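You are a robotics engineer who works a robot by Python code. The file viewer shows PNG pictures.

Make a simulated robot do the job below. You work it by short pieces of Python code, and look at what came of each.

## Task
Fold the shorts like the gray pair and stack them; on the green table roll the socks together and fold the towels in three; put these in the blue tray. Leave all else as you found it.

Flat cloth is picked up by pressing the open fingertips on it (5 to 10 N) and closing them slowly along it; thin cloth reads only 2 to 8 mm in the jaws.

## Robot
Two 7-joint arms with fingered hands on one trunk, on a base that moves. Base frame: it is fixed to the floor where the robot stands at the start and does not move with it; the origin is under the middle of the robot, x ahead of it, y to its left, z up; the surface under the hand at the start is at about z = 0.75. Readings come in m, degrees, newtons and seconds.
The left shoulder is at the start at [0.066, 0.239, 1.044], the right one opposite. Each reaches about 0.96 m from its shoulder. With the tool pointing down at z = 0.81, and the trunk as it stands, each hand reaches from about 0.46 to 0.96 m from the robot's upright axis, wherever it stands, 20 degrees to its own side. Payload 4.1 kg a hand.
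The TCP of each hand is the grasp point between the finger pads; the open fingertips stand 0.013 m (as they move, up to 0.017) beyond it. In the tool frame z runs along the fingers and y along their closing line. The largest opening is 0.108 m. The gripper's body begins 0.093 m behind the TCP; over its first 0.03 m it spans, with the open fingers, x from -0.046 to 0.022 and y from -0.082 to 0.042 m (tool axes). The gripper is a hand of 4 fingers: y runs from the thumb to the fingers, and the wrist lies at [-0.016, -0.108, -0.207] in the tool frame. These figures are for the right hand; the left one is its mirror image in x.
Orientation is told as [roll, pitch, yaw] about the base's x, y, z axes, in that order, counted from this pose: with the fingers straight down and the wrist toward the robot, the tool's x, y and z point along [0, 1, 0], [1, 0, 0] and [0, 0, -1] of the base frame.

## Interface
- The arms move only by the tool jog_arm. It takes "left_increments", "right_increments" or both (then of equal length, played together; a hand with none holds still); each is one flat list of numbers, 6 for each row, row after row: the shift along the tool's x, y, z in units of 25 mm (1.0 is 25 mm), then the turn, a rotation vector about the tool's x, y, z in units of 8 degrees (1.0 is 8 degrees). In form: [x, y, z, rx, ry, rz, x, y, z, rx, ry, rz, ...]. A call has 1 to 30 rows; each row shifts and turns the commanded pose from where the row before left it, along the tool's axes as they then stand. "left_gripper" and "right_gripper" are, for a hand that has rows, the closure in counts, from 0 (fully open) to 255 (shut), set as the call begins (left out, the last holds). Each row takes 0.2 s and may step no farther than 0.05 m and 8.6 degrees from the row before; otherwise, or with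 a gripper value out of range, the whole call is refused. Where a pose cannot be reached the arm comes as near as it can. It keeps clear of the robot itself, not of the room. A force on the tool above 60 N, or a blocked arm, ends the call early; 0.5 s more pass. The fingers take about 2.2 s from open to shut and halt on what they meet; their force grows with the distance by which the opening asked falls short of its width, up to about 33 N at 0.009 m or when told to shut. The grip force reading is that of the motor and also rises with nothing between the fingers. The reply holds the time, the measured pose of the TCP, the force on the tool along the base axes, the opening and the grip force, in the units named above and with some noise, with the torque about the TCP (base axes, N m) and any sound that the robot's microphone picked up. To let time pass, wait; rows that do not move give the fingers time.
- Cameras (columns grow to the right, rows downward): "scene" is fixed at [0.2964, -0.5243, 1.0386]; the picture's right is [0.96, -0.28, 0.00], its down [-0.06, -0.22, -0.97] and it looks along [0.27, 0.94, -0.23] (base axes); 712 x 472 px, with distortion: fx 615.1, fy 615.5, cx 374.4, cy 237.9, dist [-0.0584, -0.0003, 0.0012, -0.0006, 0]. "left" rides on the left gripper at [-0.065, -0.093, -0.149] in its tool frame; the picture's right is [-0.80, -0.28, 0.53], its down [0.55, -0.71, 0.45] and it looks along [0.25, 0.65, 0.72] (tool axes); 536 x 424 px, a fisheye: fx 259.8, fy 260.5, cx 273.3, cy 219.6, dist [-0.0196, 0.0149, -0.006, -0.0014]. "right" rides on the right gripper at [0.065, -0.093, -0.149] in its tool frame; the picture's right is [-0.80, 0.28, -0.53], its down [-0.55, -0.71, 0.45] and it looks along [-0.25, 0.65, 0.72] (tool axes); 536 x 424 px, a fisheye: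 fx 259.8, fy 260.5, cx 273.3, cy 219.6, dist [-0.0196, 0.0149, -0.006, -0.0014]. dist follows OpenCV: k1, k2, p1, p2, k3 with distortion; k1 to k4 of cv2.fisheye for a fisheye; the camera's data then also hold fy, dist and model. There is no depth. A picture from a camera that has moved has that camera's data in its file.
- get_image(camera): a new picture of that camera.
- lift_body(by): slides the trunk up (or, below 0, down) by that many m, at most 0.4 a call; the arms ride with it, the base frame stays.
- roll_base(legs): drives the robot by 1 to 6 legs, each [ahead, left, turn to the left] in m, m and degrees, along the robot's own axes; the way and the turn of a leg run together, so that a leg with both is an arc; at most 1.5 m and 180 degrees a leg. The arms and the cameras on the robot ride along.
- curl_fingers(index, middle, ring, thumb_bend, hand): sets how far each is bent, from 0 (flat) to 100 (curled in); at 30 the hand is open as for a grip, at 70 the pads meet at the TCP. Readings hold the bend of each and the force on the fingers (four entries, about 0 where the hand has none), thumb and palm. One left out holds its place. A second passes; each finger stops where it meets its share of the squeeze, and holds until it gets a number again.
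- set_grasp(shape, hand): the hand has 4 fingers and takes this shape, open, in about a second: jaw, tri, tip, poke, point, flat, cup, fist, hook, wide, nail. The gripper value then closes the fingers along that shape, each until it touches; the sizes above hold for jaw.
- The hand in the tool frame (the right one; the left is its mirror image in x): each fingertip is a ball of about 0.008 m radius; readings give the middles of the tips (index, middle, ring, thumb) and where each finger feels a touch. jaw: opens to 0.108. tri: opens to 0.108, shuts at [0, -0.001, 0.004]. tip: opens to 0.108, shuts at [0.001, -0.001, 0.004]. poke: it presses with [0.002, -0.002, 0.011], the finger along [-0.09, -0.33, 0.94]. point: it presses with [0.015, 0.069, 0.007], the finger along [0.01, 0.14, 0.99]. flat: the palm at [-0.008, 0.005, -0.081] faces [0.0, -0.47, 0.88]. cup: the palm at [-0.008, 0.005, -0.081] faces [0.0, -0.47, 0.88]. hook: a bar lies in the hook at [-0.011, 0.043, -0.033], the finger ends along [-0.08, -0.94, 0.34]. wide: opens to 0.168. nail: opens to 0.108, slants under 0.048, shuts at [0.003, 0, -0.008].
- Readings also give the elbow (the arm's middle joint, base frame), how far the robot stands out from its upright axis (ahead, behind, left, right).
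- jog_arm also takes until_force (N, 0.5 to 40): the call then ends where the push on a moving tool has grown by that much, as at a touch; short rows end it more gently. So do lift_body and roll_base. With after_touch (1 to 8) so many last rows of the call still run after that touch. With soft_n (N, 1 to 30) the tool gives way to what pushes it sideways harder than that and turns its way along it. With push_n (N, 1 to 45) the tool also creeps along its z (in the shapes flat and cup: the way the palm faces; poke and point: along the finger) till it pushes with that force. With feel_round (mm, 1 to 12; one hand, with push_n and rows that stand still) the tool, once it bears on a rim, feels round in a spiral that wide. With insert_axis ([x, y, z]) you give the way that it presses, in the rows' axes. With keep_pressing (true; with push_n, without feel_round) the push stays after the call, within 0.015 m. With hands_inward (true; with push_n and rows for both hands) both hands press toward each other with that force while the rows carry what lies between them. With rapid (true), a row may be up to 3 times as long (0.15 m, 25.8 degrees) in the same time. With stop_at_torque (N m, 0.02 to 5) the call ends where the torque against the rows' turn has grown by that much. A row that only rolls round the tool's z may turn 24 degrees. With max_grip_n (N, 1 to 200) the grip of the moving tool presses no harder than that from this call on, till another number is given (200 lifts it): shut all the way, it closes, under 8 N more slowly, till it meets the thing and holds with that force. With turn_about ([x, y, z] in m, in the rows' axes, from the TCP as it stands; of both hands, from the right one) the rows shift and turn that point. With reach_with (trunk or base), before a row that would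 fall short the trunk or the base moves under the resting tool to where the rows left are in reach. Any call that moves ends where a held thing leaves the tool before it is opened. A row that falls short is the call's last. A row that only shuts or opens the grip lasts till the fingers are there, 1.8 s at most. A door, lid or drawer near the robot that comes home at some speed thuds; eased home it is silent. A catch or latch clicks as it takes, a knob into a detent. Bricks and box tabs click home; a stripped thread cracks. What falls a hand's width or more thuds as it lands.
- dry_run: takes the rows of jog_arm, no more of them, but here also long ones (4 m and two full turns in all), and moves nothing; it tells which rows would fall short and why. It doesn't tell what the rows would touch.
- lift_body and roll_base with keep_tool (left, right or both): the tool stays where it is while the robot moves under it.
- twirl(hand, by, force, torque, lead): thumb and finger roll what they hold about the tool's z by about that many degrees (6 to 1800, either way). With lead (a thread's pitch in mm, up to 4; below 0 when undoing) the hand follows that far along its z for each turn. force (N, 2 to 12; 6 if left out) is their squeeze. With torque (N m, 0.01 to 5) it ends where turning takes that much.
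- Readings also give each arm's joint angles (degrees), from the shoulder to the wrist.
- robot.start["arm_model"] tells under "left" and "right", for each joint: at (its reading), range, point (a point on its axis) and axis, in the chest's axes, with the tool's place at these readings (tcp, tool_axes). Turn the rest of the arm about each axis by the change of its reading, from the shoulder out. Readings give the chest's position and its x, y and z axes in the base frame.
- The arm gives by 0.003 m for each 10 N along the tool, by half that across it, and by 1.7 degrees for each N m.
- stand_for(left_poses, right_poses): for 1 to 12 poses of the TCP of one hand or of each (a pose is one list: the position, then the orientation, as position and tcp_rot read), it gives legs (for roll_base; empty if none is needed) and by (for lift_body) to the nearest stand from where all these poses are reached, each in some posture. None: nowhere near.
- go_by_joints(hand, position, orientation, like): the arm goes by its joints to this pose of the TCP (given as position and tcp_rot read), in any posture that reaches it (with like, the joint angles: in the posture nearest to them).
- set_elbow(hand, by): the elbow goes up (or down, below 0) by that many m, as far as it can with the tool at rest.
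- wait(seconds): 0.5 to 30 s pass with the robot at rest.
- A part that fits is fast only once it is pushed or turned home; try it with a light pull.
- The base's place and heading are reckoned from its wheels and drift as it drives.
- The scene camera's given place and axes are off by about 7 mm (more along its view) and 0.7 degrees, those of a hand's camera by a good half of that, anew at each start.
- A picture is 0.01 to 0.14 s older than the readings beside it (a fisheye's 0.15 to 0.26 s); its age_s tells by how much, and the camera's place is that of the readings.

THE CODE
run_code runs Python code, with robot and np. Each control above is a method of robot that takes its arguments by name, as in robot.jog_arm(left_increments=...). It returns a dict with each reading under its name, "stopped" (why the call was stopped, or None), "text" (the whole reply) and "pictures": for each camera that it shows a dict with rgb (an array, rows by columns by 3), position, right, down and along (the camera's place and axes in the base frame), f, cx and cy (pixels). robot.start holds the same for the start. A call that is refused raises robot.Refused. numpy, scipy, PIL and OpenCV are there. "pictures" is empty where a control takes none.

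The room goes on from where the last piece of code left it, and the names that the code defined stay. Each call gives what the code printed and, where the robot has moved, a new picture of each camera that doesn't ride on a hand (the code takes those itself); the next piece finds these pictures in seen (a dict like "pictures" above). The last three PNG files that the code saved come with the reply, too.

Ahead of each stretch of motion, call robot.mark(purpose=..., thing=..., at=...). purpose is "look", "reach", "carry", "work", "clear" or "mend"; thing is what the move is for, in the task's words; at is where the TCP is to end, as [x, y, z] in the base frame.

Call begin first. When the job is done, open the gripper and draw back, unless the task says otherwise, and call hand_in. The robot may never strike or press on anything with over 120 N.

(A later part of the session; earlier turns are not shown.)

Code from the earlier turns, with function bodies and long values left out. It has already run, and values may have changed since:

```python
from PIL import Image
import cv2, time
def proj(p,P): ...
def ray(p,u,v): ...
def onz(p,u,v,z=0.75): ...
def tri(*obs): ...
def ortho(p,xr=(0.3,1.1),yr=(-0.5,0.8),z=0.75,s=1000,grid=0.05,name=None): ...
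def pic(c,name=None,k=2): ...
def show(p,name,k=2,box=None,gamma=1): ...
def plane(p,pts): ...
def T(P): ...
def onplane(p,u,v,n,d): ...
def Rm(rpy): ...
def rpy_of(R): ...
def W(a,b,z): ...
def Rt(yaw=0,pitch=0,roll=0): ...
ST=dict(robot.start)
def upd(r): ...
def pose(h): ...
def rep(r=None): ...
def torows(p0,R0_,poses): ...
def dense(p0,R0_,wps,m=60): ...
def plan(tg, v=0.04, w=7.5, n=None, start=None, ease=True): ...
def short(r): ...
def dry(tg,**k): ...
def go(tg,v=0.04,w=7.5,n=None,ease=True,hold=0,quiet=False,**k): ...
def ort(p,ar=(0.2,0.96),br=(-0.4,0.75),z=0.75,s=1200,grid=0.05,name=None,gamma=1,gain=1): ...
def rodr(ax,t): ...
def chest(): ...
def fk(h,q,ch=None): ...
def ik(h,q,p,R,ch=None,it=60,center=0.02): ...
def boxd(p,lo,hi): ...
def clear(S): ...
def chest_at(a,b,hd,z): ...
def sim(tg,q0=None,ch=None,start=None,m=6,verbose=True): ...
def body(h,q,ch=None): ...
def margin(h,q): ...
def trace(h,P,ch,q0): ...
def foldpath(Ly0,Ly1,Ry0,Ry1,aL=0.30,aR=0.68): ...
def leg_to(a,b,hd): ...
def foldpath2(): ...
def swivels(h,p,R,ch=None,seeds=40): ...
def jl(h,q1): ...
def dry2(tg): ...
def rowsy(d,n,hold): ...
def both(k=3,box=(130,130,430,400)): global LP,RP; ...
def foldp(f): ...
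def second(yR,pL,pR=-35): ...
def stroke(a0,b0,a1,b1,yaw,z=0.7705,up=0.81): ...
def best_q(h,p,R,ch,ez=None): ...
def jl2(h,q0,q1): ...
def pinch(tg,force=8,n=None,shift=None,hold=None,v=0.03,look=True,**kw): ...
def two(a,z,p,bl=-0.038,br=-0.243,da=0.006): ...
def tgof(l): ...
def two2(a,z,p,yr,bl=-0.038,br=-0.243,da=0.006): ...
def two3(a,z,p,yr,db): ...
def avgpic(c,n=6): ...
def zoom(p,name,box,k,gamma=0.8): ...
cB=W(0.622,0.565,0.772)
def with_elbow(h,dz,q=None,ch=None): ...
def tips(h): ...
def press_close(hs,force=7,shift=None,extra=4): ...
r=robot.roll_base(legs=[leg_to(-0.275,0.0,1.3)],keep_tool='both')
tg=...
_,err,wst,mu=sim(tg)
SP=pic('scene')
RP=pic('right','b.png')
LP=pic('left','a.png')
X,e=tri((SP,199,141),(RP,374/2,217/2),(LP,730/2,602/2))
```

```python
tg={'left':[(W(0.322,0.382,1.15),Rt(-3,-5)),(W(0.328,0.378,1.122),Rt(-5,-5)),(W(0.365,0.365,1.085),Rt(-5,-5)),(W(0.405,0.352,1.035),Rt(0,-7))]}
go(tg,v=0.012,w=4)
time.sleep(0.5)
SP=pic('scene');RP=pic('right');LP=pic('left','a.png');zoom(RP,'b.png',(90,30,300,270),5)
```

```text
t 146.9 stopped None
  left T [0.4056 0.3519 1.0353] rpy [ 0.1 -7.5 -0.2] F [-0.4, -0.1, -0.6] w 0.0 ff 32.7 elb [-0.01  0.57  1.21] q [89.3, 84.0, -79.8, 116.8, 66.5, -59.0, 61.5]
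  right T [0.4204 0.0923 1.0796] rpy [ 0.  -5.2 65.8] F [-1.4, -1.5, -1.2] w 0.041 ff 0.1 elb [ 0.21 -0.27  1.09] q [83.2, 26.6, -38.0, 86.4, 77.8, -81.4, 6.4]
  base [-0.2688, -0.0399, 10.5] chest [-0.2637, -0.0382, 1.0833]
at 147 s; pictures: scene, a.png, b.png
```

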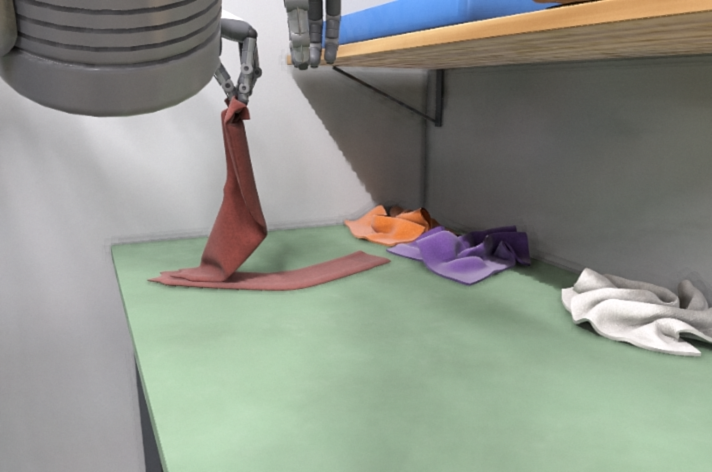

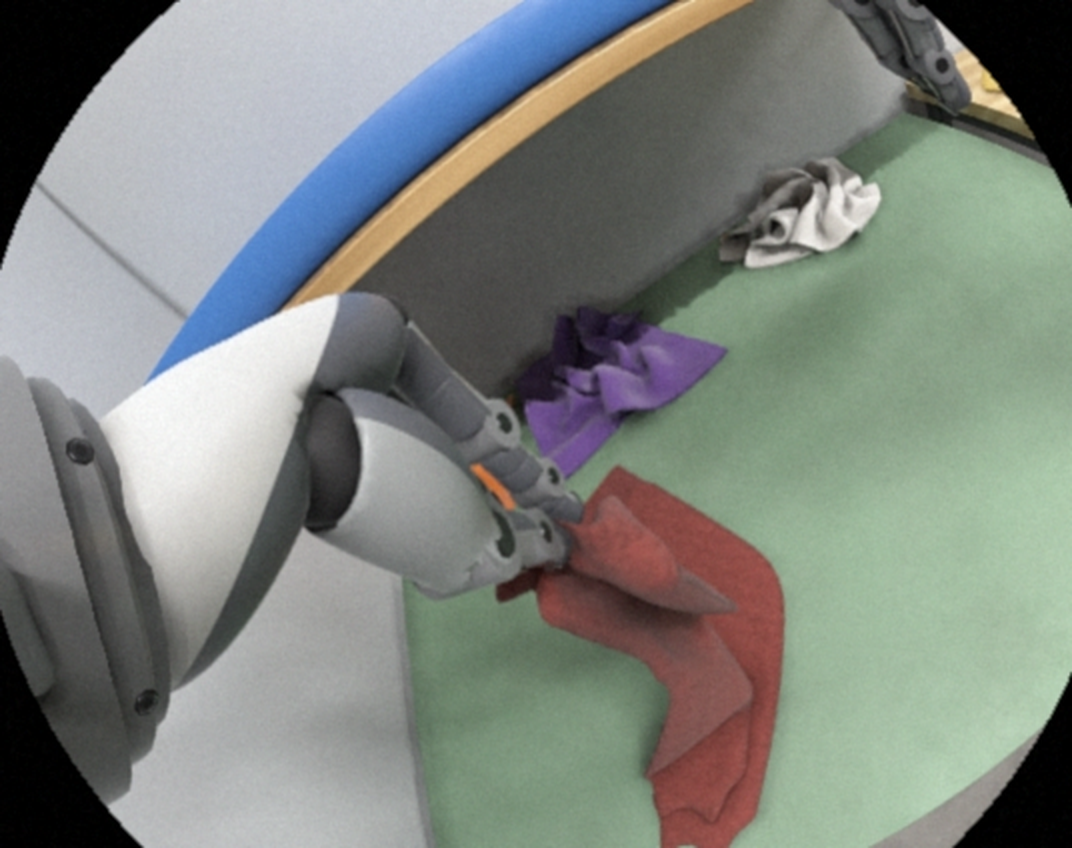

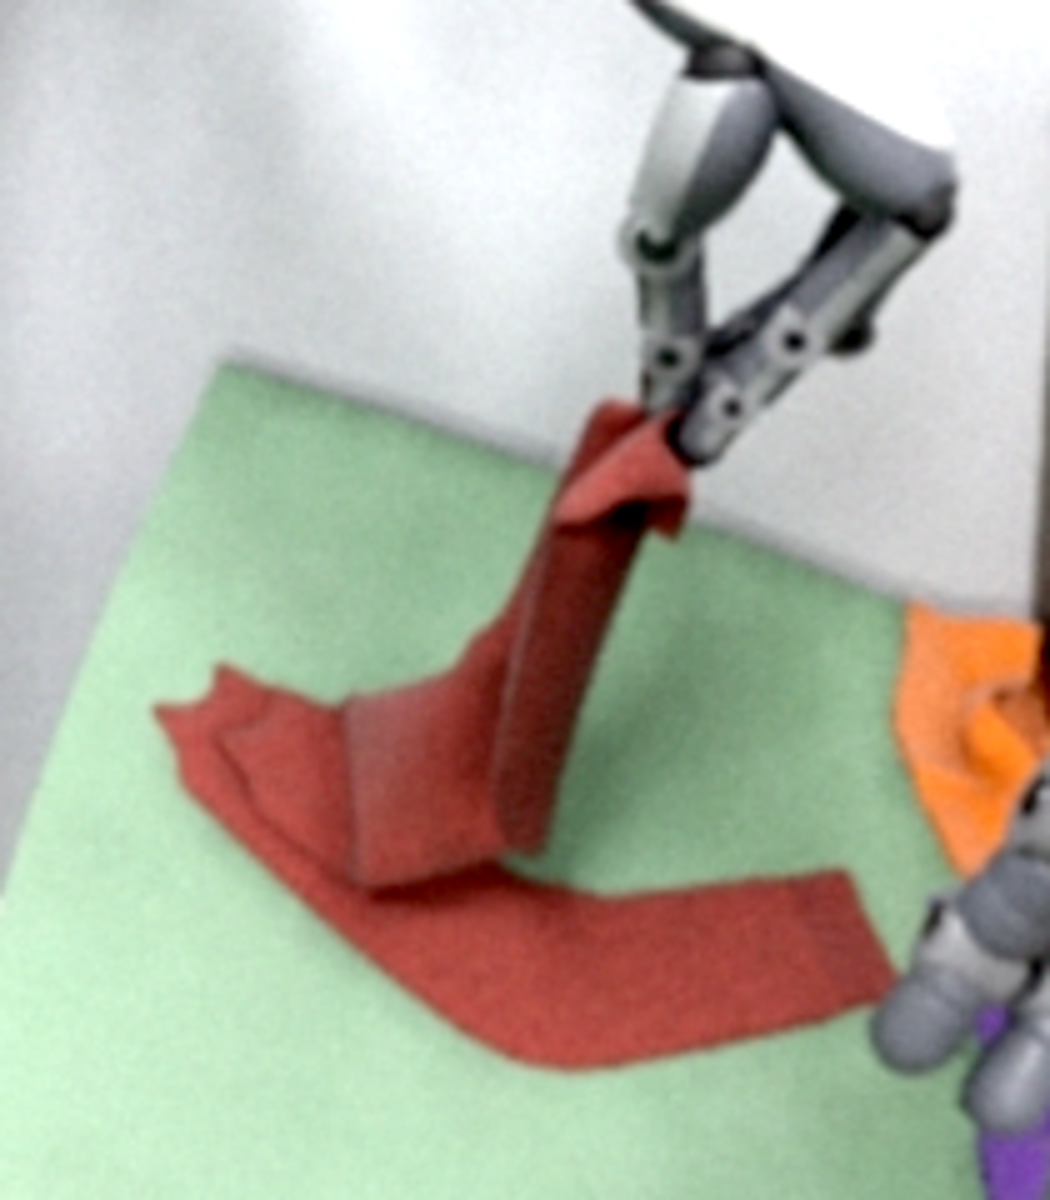

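```python
tg={'left':[(W(0.47,0.340,0.965),Rt(10,-10)),(W(0.53,0.35,0.89),Rt(16,-14)),(W(0.61,0.383,0.805),Rt(21,-20)),(W(0.632,0.393,0.778),Rt(21,-20))]}
_,err,wst,mu=sim(tg);r=dry2(tg)
if 'every row is in reach' in r['text']: go(tg,v=0.015,w=4)
time.sleep(0.5)
SP=pic('scene');RP=pic('right');LP=pic('left','a.png');zoom(RP,'b.png',(90,90,300,270),5)
```

```text
err {'left': np.float64(0.0)} clear {'left': (np.float64(0.08), 'palm-table', 4.0)} mutual (np.float64(0.102), 'cam/fing', 1.3)
every row is in reach
t 152.8 stopped None
  left T [0.6307 0.3926 0.7777] rpy [ -0.1 -19.6  20.8] F [-1.9, -0.8, 0.0] w 0.0 ff 33.0 elb [0.14 0.43 1.02] q [68.6, 45.0, -87.2, 57.9, 26.8, -40.2, 89.7]
  right T [0.4204 0.0923 1.0796] rpy [ 0.  -5.2 65.8] F [-1.1, -1.9, -0.4] w 0.041 ff 0.1 elb [ 0.21 -0.27  1.1 ] q [83.1, 26.6, -38.0, 86.7, 77.7, -81.4, 6.6]
  base [-0.2688, -0.0399, 10.5] chest [-0.2628, -0.0385, 1.0842]
at 153 s; pictures: scene, a.png, b.png
```

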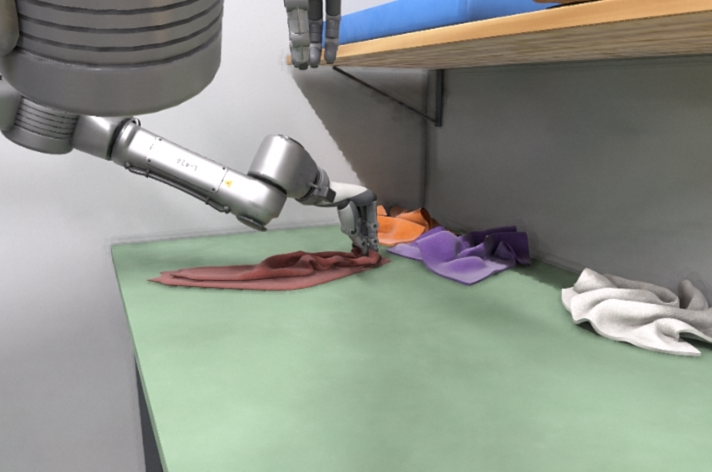

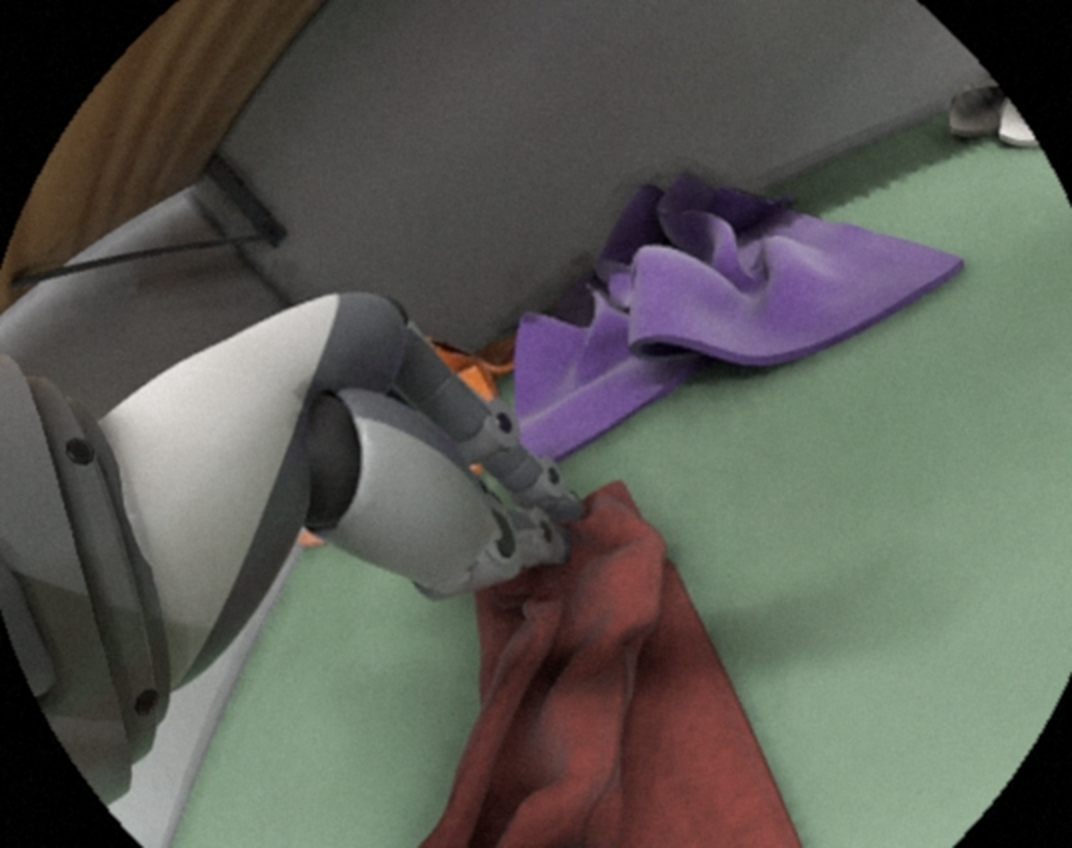

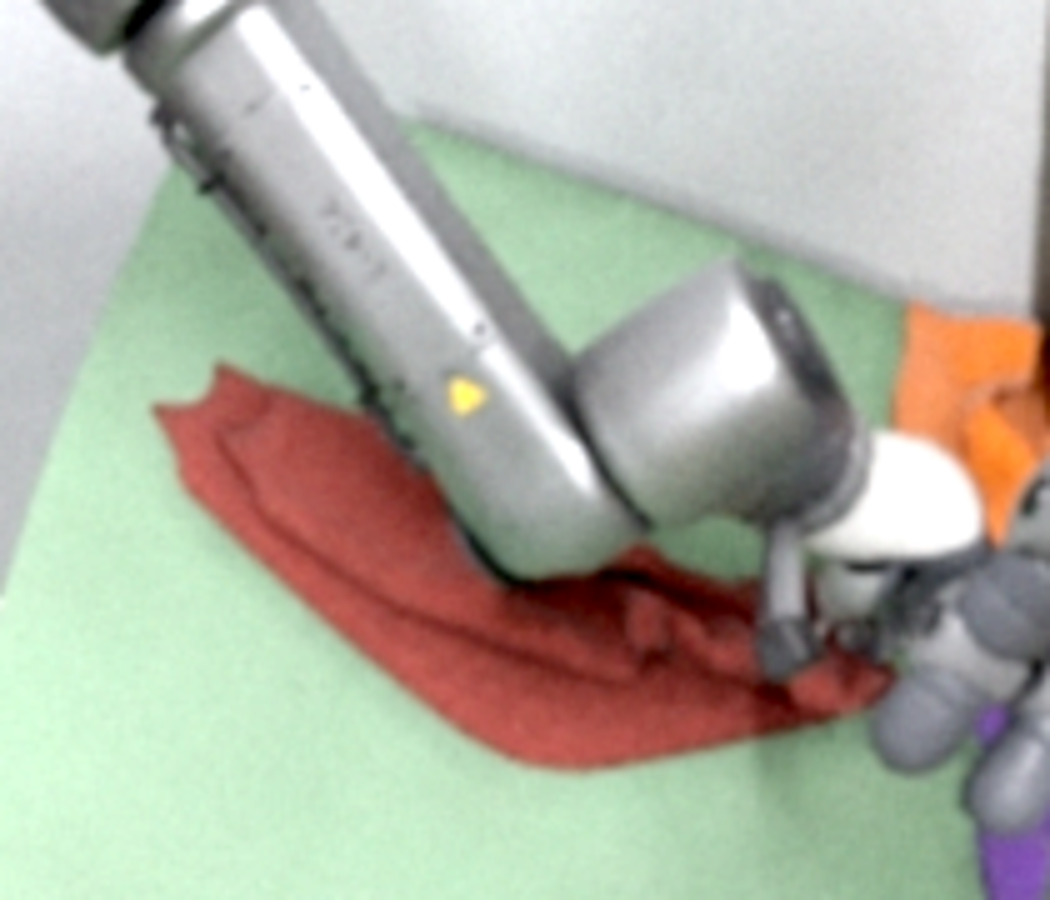

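```python
go({'left':[(W(0.648,0.396,0.776),Rt(21,-22))]},n=3,quiet=True)
robot.mark(purpose="clear",thing="socks",at=list(W(0.3,0.44,0.86)))
go({'left':[(W(0.655,0.398,0.782),Rt(21,-22))]},n=5,left_gripper=130,quiet=True)
go({'left':[(W(0.63,0.392,0.83),Rt(18,-20)),(W(0.32,0.43,0.86),Rt(-28,-2))]},v=0.035)
time.sleep(0.4)
SP=pic('scene');RP=pic('right');LP=pic('left','a.png');zoom(RP,'b.png',(90,90,300,270),5)
ort(RP,ar=(0.2,0.78),br=(0.2,0.6),z=0.755,s=2000,grid=0.02,name='c.png',gamma=0.7)
```

```text
t 159.6 stopped None
  left T [0.3194 0.4291 0.859 ] rpy [  0.   -2.  -27.5] F [-0.5, -0.5, 0.3] w 0.0534 ff 0.1 elb [-0.08  0.59  1.2 ] q [90.1, 94.4, -109.0, 118.4, 81.7, -24.0, 18.5]
  right T [0.4205 0.0924 1.0796] rpy [ 0.  -5.2 65.8] F [-0.2, -1.1, -1.5] w 0.041 ff 0.0 elb [ 0.21 -0.27  1.09] q [83.0, 26.3, -37.6, 86.3, 77.5, -81.7, 6.3]
  base [-0.2688, -0.0399, 10.5] chest [-0.264, -0.038, 1.0832]
at 160 s; pictures: scene, a.png, b.png, c.png
```

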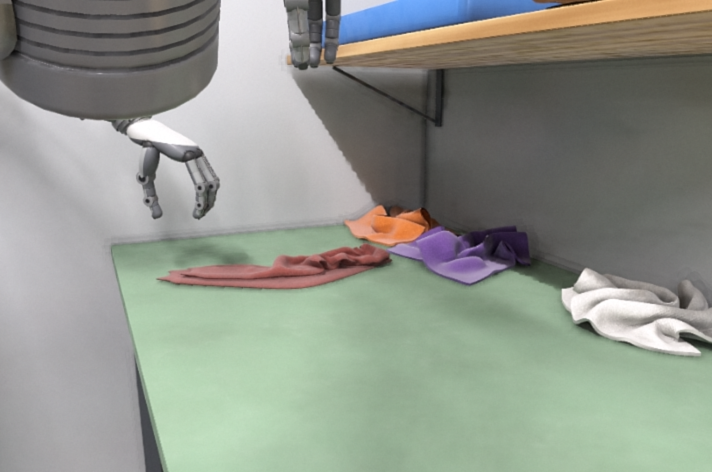

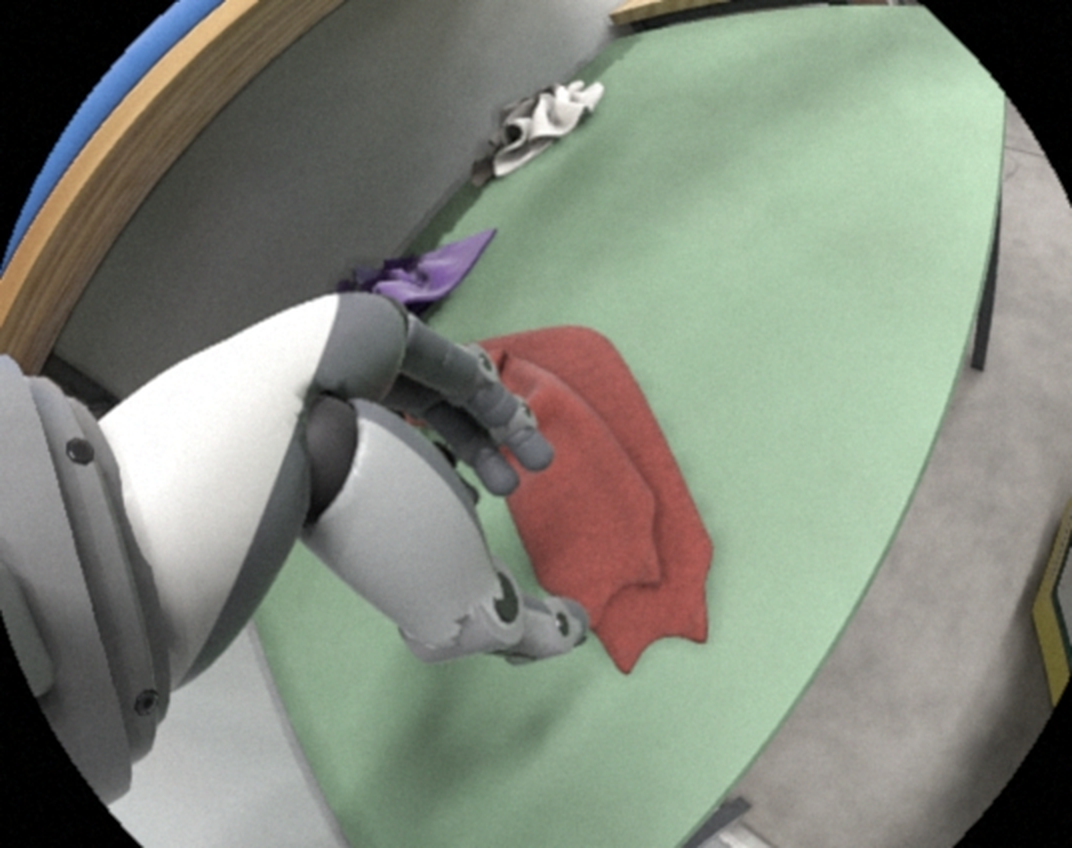

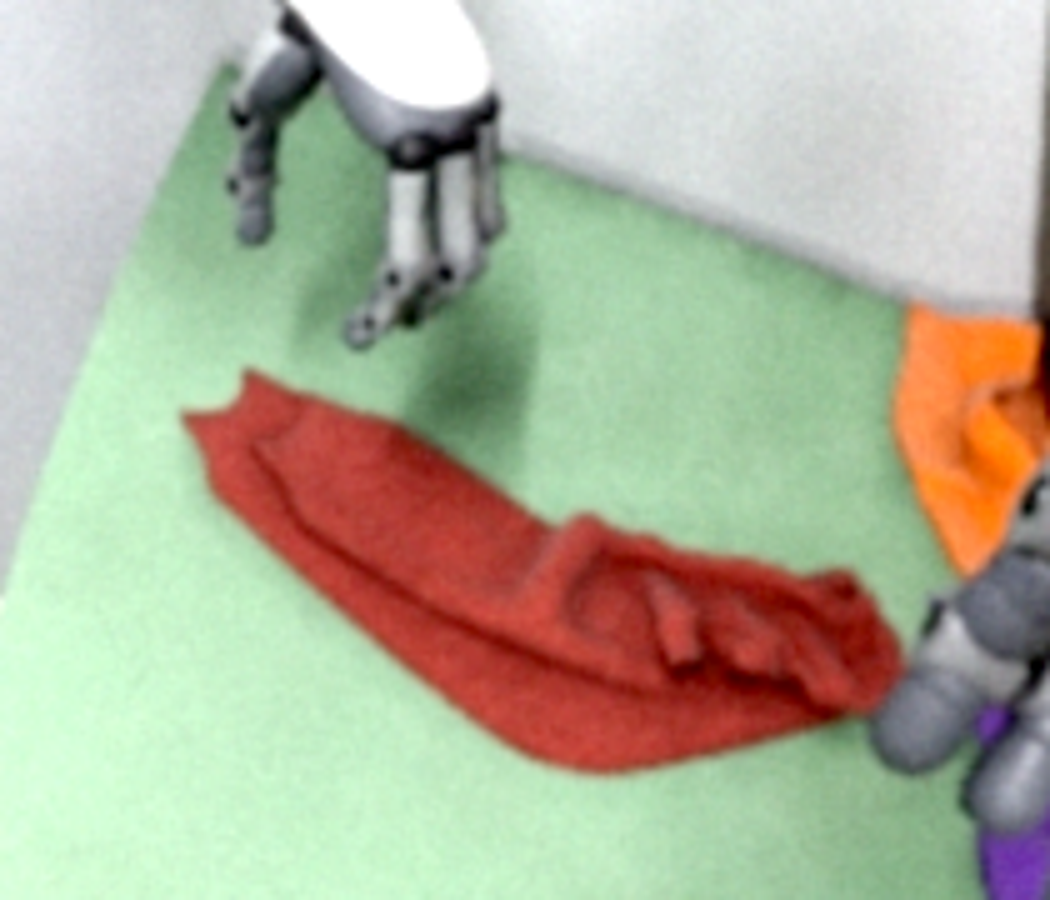

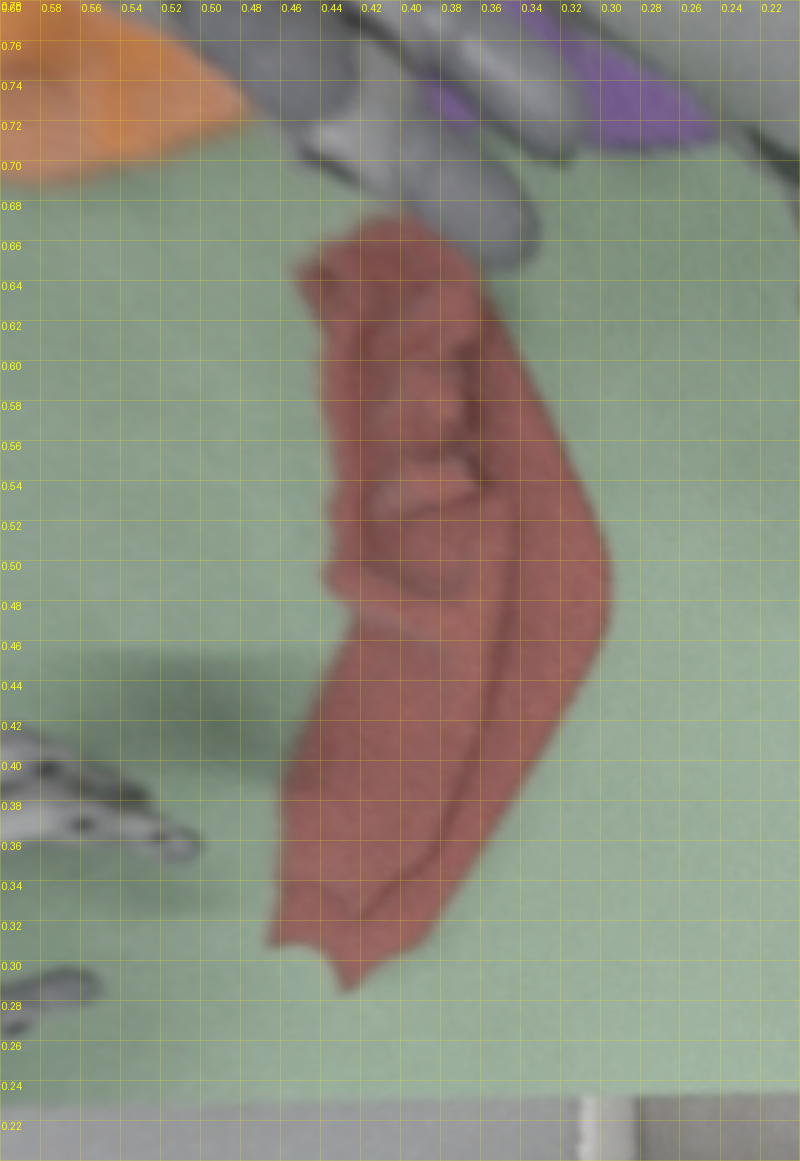

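```python
def move_chest(q,ch): return {h:ik(h,q[h],*fk(h,q[h])[:2],ch,it=200)[0] for h in q}
qn={h:np.array(ST[h+'_joint angles']) for h in ['left','right']}
flip=[(W(0.32,0.432,0.765),Rt(-15,-25)),(W(0.34,0.427,0.79),Rt(-15,20)),(W(0.37,0.42,0.785),Rt(-15,60)),(W(0.40,0.415,0.81),Rt(-15,55)),(W(0.36,0.42,0.765),Rt(-15,-30)),(W(0.41,0.41,0.79),Rt(-15,60)),(W(0.42,0.41,0.77),Rt(-10,-30)),(W(0.47,0.40,0.79),Rt(-10,50))]
for a0,zc in [(-0.275,1.083),(-0.275,1.2),(-0.2,1.083),(-0.2,1.2),(-0.13,1.2),(-0.13,1.3)]:
    ch=chest_at(a0,0.0,1.3,zc);print(a0,zc)
    sim({'left':flip},q0=move_chest(qn,ch),ch=ch,verbose=2 if (a0,zc) in [(-0.2,1.2),(-0.275,1.083)] else 1,m=5)
```

```text
-0.275 1.083
0 {'left': ([87, 94, -105, 116, 84, -25, 16], [-0.08, 0.59, 1.2])}
1 {'left': ([11, 80, -42, 107, -7, -12, 83], [-0.16, 0.61, 1.0])}
2 {'left': ([83, 77, -102, 101, 89, -47, 26], [0.02, 0.55, 1.16])}
3 {'left': ([80, 39, -96, 39, 108, -95, -4], [0.16, 0.37, 1.07])}
4 {'left': ([81, 36, -90, 30, 103, -96, -8], [0.17, 0.35, 1.07])}
5 {'left': ([13, 72, -39, 102, -8, -12, 78], [-0.14, 0.59, 0.96])}
6 {'left': ([77, 35, -78, 32, 91, -101, -5], [0.17, 0.35, 1.05])}
7 {'left': ([21, 64, -40, 99, 6, -21, 65], [-0.09, 0.57, 0.93])}
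8 {'left': ([79, 29, -76, 19, 90, -93, -7], [0.18, 0.31, 1.06])}
err {'left': np.float64(0.0426)} clear {'left': (np.float64(0.02), 'palm-table', 3.0)} mutual (np.float64(0.174), 'fore/fing', 8.0)
-0.275 1.2
err {'left': np.float64(0.1495)} clear {'left': (np.float64(0.0), 'wrist-table', 5.0)} mutual (np.float64(0.135), 'elbow/cam', 6.6)
-0.2 1.083
err {'left': np.float64(0.0003)} clear {'left': (np.float64(0.02), 'palm-table', 3.0)} mutual (np.float64(0.201), 'fore/fing', 8.0)
-0.2 1.2
0 {'left': ([59, 95, -100, 120, 35, -12, 51], [-0.03, 0.61, 1.26])}
1 {'left': ([-9, 63, -28, 102, -20, -7, 76], [-0.16, 0.57, 1.01])}
2 {'left': ([66, 78, -101, 109, 65, -37, 41], [0.06, 0.57, 1.22])}
3 {'left': ([71, 48, -98, 64, 104, -81, 10], [0.2, 0.44, 1.16])}
4 {'left': ([71, 49, -92, 64, 101, -81, 10], [0.2, 0.44, 1.16])}
5 {'left': ([-5, 56, -26, 97, -23, -4, 74], [-0.14, 0.55, 0.97])}
6 {'left': ([74, 38, -104, 46, 112, -82, 0], [0.23, 0.38, 1.15])}
7 {'left': ([6, 57, -35, 90, -33, -10, 91], [-0.08, 0.55, 0.98])}
8 {'left': ([69, 28, -77, 21, 90, -85, -6], [0.24, 0.32, 1.1])}
err {'left': np.float64(0.0008)} clear {'left': (np.float64(0.02), 'palm-table', 3.0)} mutual (np.float64(0.167), 'fore/fing', 8.0)
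-0.13 1.2
err {'left': np.float64(0.0003)} clear {'left': (np.float64(0.02), 'palm-table', 3.0)} mutual (np.float64(0.203), 'cam/fing', 4.0)
-0.13 1.3
err {'left': np.float64(0.0003)} clear {'left': (np.float64(0.02), 'palm-table', 3.0)} mutual (np.float64(0.187), 'fore/fing', 8.0)
at 160 s; pictures: none, as the robot has not moved
```

```python
robot.mark(purpose="reach",thing="socks",at=list(W(0.321,0.425,0.765)))
r=robot.roll_base(legs=[leg_to(-0.2,0.0,1.3)],keep_tool='both');rep(r);print(r['text'][-30:])
go({'left':[(W(0.321,0.426,0.80),Rt(-14,-5)),(W(0.321,0.426,0.774),Rt(-14,-5))]},v=0.02,left_gripper=185)
print(np.round(tips('left'),3))
LP=pic('left');ort(LP,ar=(0.22,0.45),br=(0.28,0.55),z=0.753,s=3500,grid=0.02,name='a.png')
```

```text
t 162.1 stopped None
  left T [0.3204 0.4285 0.8583] rpy [  0.   -2.1 -28. ] F [0.3, -0.8, -0.3] w 0.0534 ff 0.1 elb [-0.07  0.6   1.2 ] q [87.1, 104.5, -108.8, 129.3, 74.1, -24.0, 21.5]
  right T [0.4209 0.0916 1.0794] rpy [ 0.1 -5.2 65.7] F [0.1, -2.4, 0.5] w 0.041 ff 0.1 elb [ 0.28 -0.29  1.08] q [79.9, 28.7, -37.1, 102.4, 76.1, -84.4, 18.3]
  base [-0.1987, -0.0334, 10.2] chest [-0.1931, -0.0298, 1.0832]
.0018], [0.0037, 0.0025, 1.0]]
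t 163.7 stopped None
  left T [0.3207 0.4259 0.7737] rpy [  0.   -4.9 -14. ] F [-0.5, 0.4, 0.3] w 0.0285 ff 0.1 elb [-0.05  0.61  1.16] q [59.3, 98.4, -99.7, 124.2, 12.3, -20.4, 82.5]
  right T [0.4205 0.0917 1.0796] rpy [ 0.  -5.2 65.7] F [0.0, -2.7, 0.3] w 0.041 ff 0.1 elb [ 0.28 -0.29  1.08] q [79.8, 28.7, -37.1, 102.5, 76.1, -84.5, 18.4]
  base [-0.1988, -0.0334, 10.2] chest [-0.1934, -0.0298, 1.0832]
[[0.34  0.411 0.772]
 [0.346 0.43  0.771]
 [0.35  0.447 0.775]
 [0.299 0.432 0.769]]
at 164 s; pictures: scene, a.png
```

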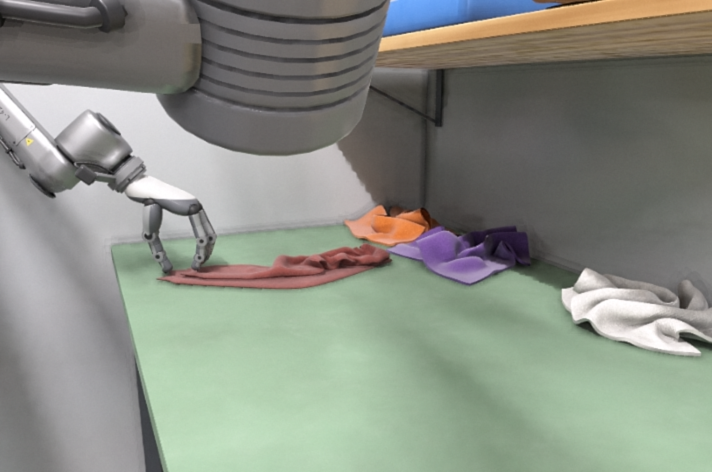

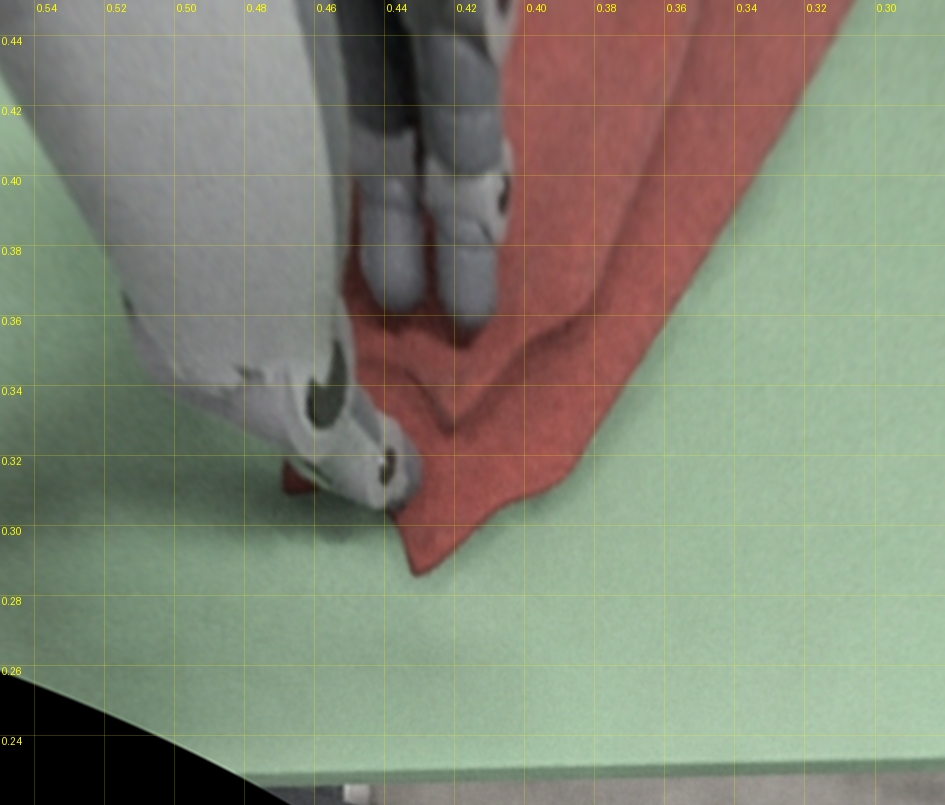

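```python
robot.mark(purpose="work",thing="socks",at=list(W(0.375,0.41,0.785)))
go({'left':[(W(0.327,0.421,0.770),Rt(-14,-5))]},n=1,quiet=True)
press_close(['left'],6,shift={'left':0.011})
print(ST['left_fingertips'])
SP=pic('scene');zoom(SP,'a.png',(120,200,330,310),6);LP=pic('left');zoom(LP,'b.png',(200,180,400,380),5)
f1=[(W(0.343,0.417,0.785),Rt(-14,10)),(W(0.358,0.413,0.795),Rt(-14,32)),(W(0.378,0.408,0.788),Rt(-14,52))]
sim({'left':f1},verbose=2);dry2({'left':f1});
```

```text
pressed {'left': (array([0.3277, 0.4207, 0.7652]), [-1.6, -0.2, 7.9])} None
t 167.7 stopped None
  left T [0.3382 0.4177 0.7655] rpy [  0.1  -5.1 -14.1] F [-0.1, -0.1, 5.8] w 0.0 ff 33.3 elb [-0.03  0.61  1.14] q [59.2, 95.1, -98.8, 122.0, 12.7, -21.4, 82.6]
  right T [0.4202 0.0915 1.0797] rpy [ 0.  -5.2 65.7] F [0.0, -2.5, -0.1] w 0.041 ff 0.1 elb [ 0.28 -0.29  1.08] q [79.9, 28.7, -37.2, 102.4, 76.1, -84.4, 18.3]
  base [-0.1988, -0.0334, 10.2] chest [-0.1939, -0.0303, 1.0832]
[[-0.0103, 0.0039, 0.0045], [0.0117, 0.0031, 0.0041], [0.0283, 0.0001, 0.0004], [-0.0015, -0.0095, 0.0035]]
0 {'left': ([58, 95, -98, 122, 13, -22, 82], [-0.03, 0.61, 1.14])}
1 {'left': ([76, 91, -103, 122, 61, -36, 48], [0.01, 0.59, 1.17])}
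2 {'left': ([80, 78, -96, 107, 91, -61, 29], [0.09, 0.56, 1.16])}
3 {'left': ([80, 62, -93, 84, 103, -83, 19], [0.17, 0.5, 1.12])}
err {'left': np.float64(0.0)} clear {'left': (np.float64(0.035), 'palm-table', 3.0)} mutual (np.float64(0.212), 'cam/fing', 3.0)
every row is in reach
at 168 s; pictures: scene, a.png, b.png
```

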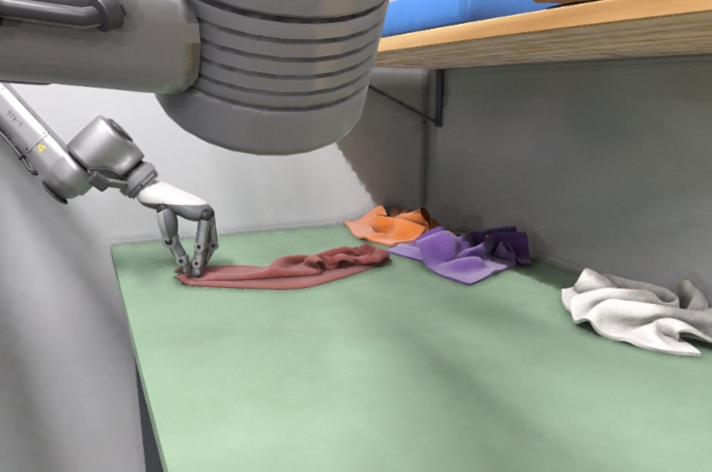

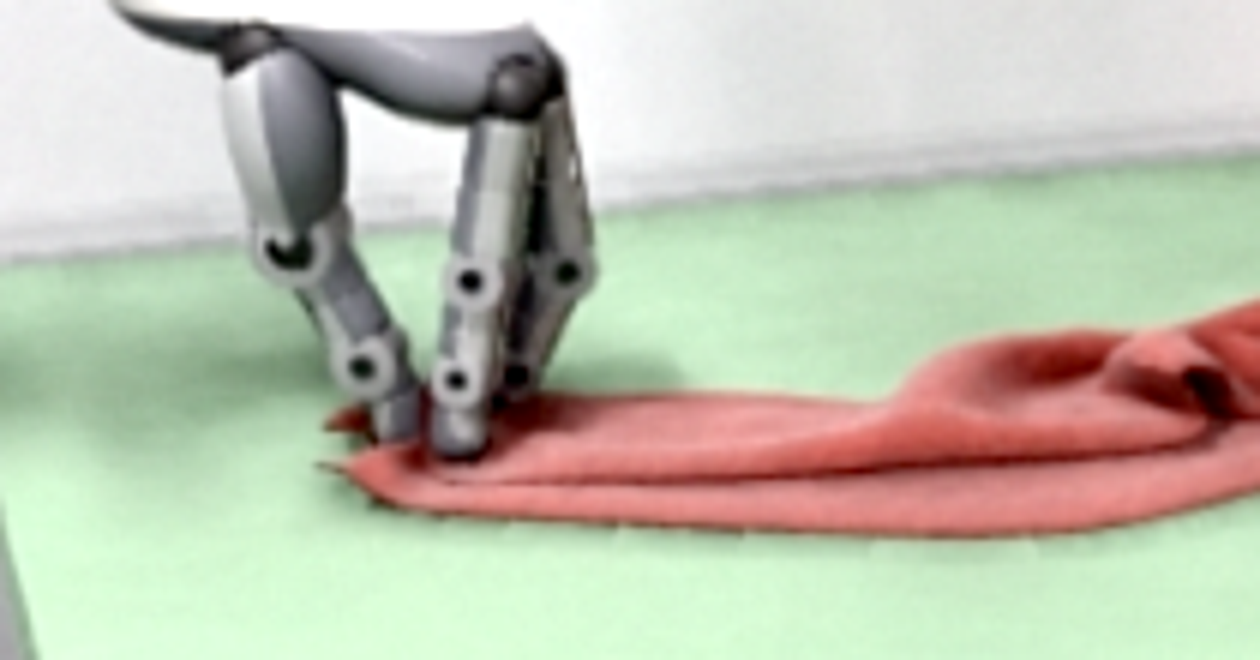

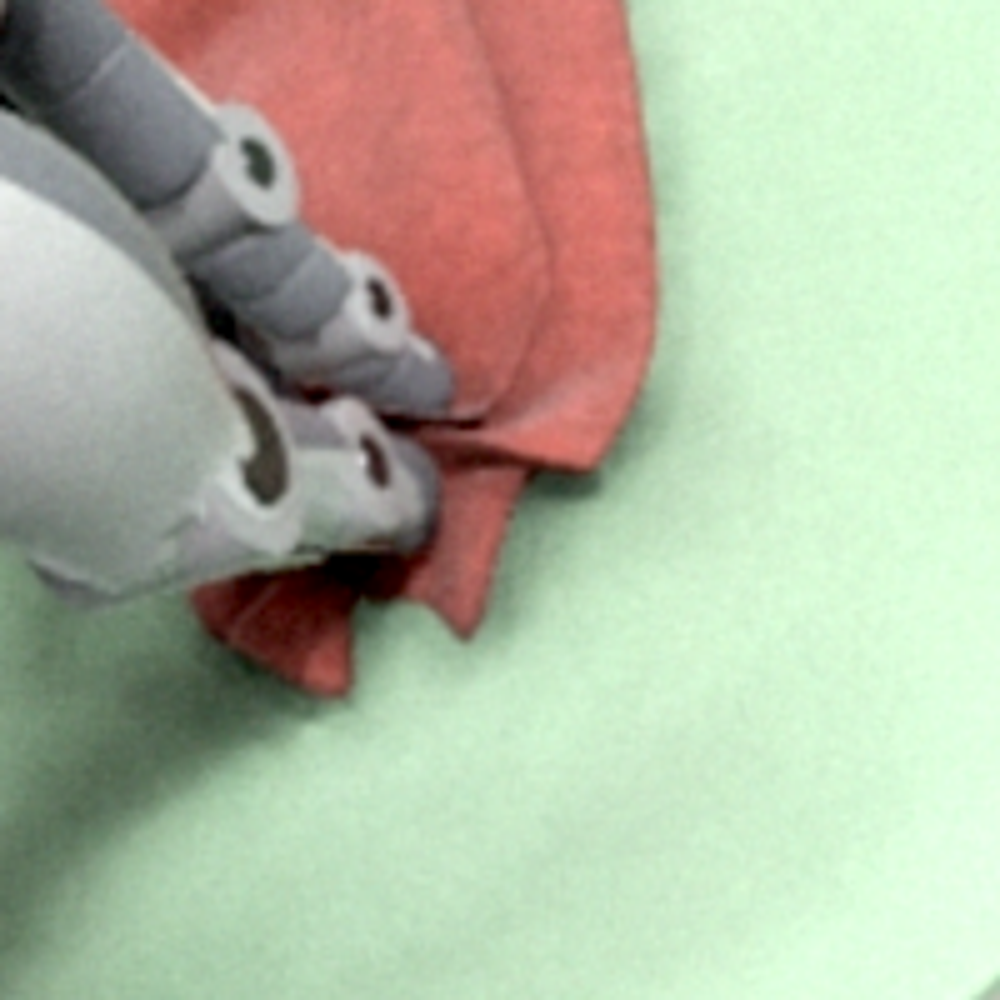

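```python
f1=[(W(0.345,0.416,0.787),Rt(-14,10)),(W(0.368,0.411,0.803),Rt(-14,32)),(W(0.392,0.405,0.797),Rt(-14,48)),(W(0.400,0.403,0.786),Rt(-14,52))]
go({'left':f1},v=0.012,w=5)
def sockpics(box=(140,190,400,310)):
    global SP,LP,RP
    time.sleep(0.3)
    SP=avgpic('scene',3);LP=pic('left');RP=avgpic('right',3)
    zoom(SP,'a.png',box,5);zoom(RP,'b.png',(110,140,290,260),6);zoom(LP,'c.png',(170,130,470,400),3)
sockpics()
```

```text
t 170.9 stopped None
  left T [0.3996 0.4034 0.7828] rpy [  0.1  52.1 -13.8] F [-1.6, 0.7, -0.1] w 0.0 ff 33.1 elb [0.2  0.46 1.16] q [90.2, 57.0, -111.0, 78.5, 114.2, -74.2, 14.5]
  right T [0.4204 0.0916 1.0797] rpy [ 0.  -5.2 65.7] F [0.2, -3.1, 0.1] w 0.041 ff 0.1 elb [ 0.28 -0.29  1.08] q [80.0, 28.7, -37.1, 102.7, 76.0, -84.6, 18.6]
  base [-0.1988, -0.0334, 10.2] chest [-0.1919, -0.0303, 1.083]
at 171 s; pictures: scene, a.png, b.png, c.png
```

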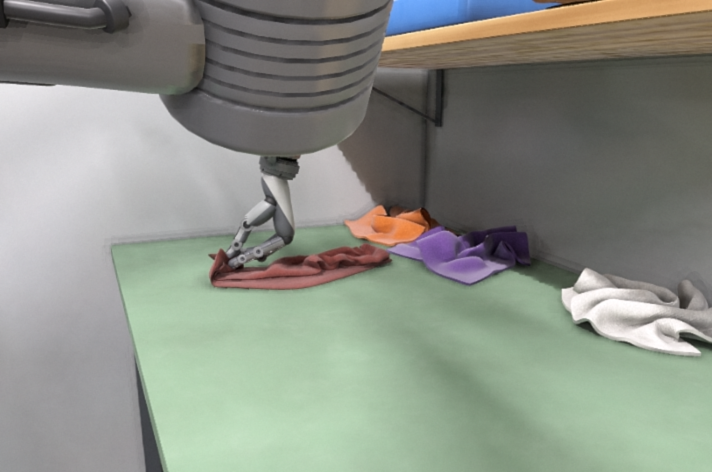

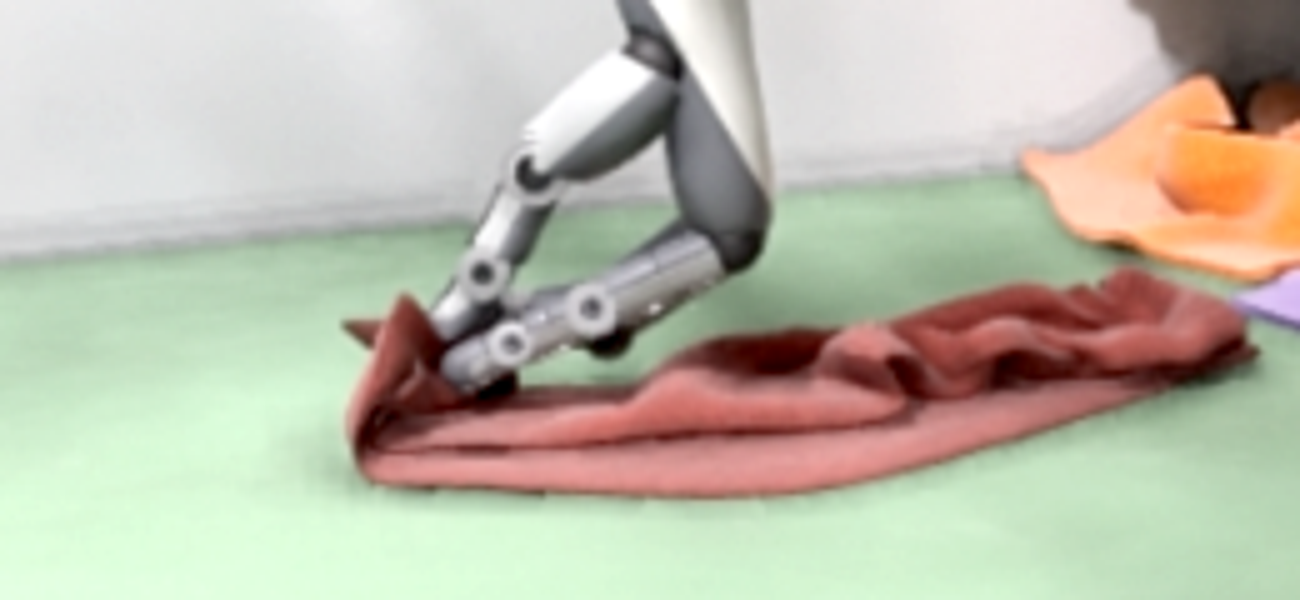

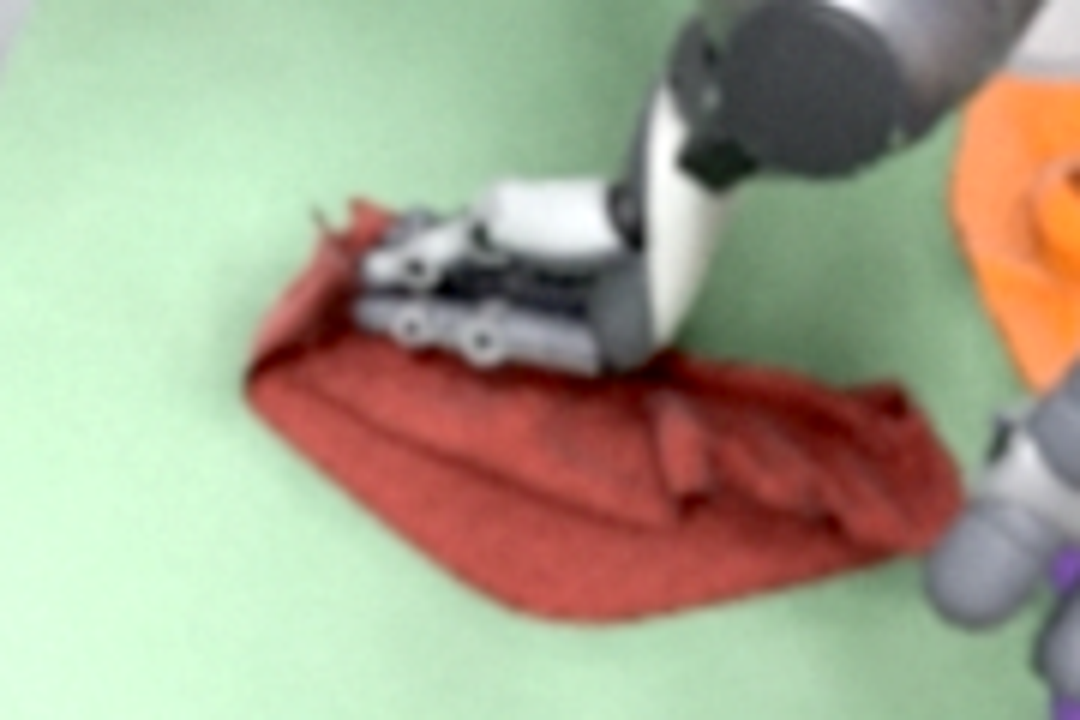

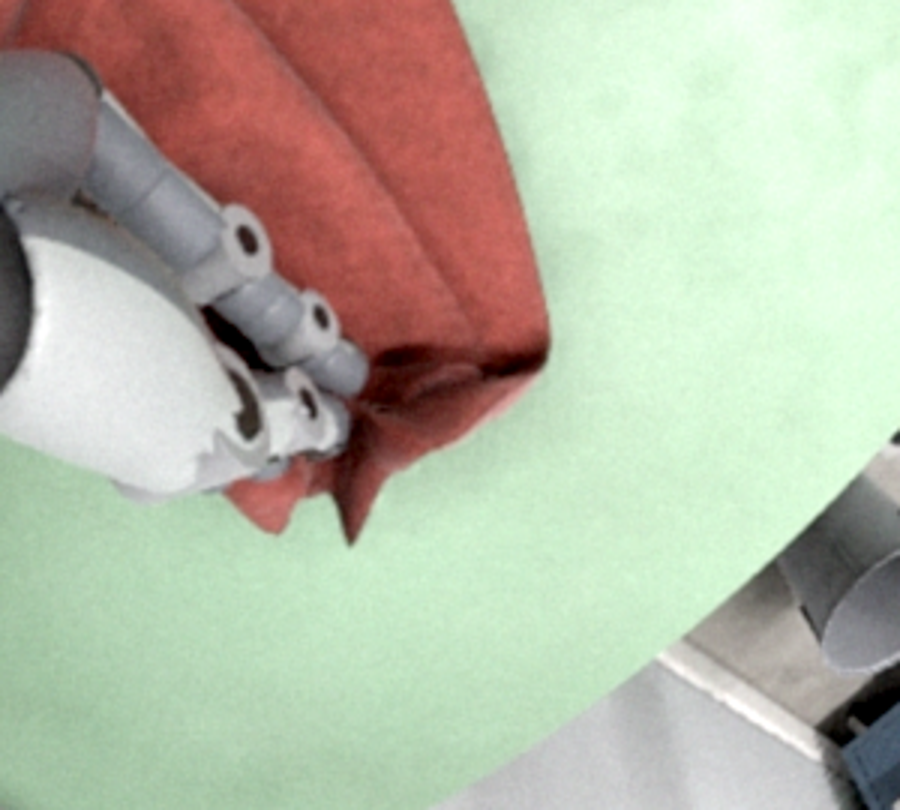

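```python
go({'left':[(W(0.425,0.397,0.780),Rt(-14,52))]},v=0.008,quiet=True)
SP=avgpic('scene',2);zoom(SP,'a0.png',(140,190,400,310),5)
go({'left':[(W(0.428,0.396,0.785),Rt(-14,52))]},n=2,left_gripper=215,quiet=True)
go({'left':[(W(0.455,0.39,0.80),Rt(-14,48)),(W(0.45,0.392,0.835),Rt(-14,30))]},v=0.012,w=5)
sockpics()
I=Image.open('a.png');J=Image.open('a0.png');K=Image.new('RGB',(I.width,2*I.height));K.paste(J,(0,0));K.paste(I,(0,I.height));K.save('a.png')
```

```text
t 175.6 stopped None
  left T [0.4502 0.3927 0.8347] rpy [ -0.1  29.9 -13.9] F [-0.9, -0.1, -0.9] w 0.0168 ff 0.0 elb [0.15 0.49 1.2 ] q [96.4, 66.5, -110.4, 90.5, 105.9, -57.1, 21.0]
  right T [0.4206 0.0915 1.0795] rpy [ 0.  -5.2 65.7] F [-0.4, -2.4, 0.1] w 0.041 ff 0.1 elb [ 0.28 -0.29  1.08] q [79.9, 28.7, -37.1, 102.6, 76.1, -84.5, 18.5]
  base [-0.1988, -0.0334, 10.2] chest [-0.1922, -0.0302, 1.0828]
at 176 s; pictures: scene, b.png, c.png, a.png
```

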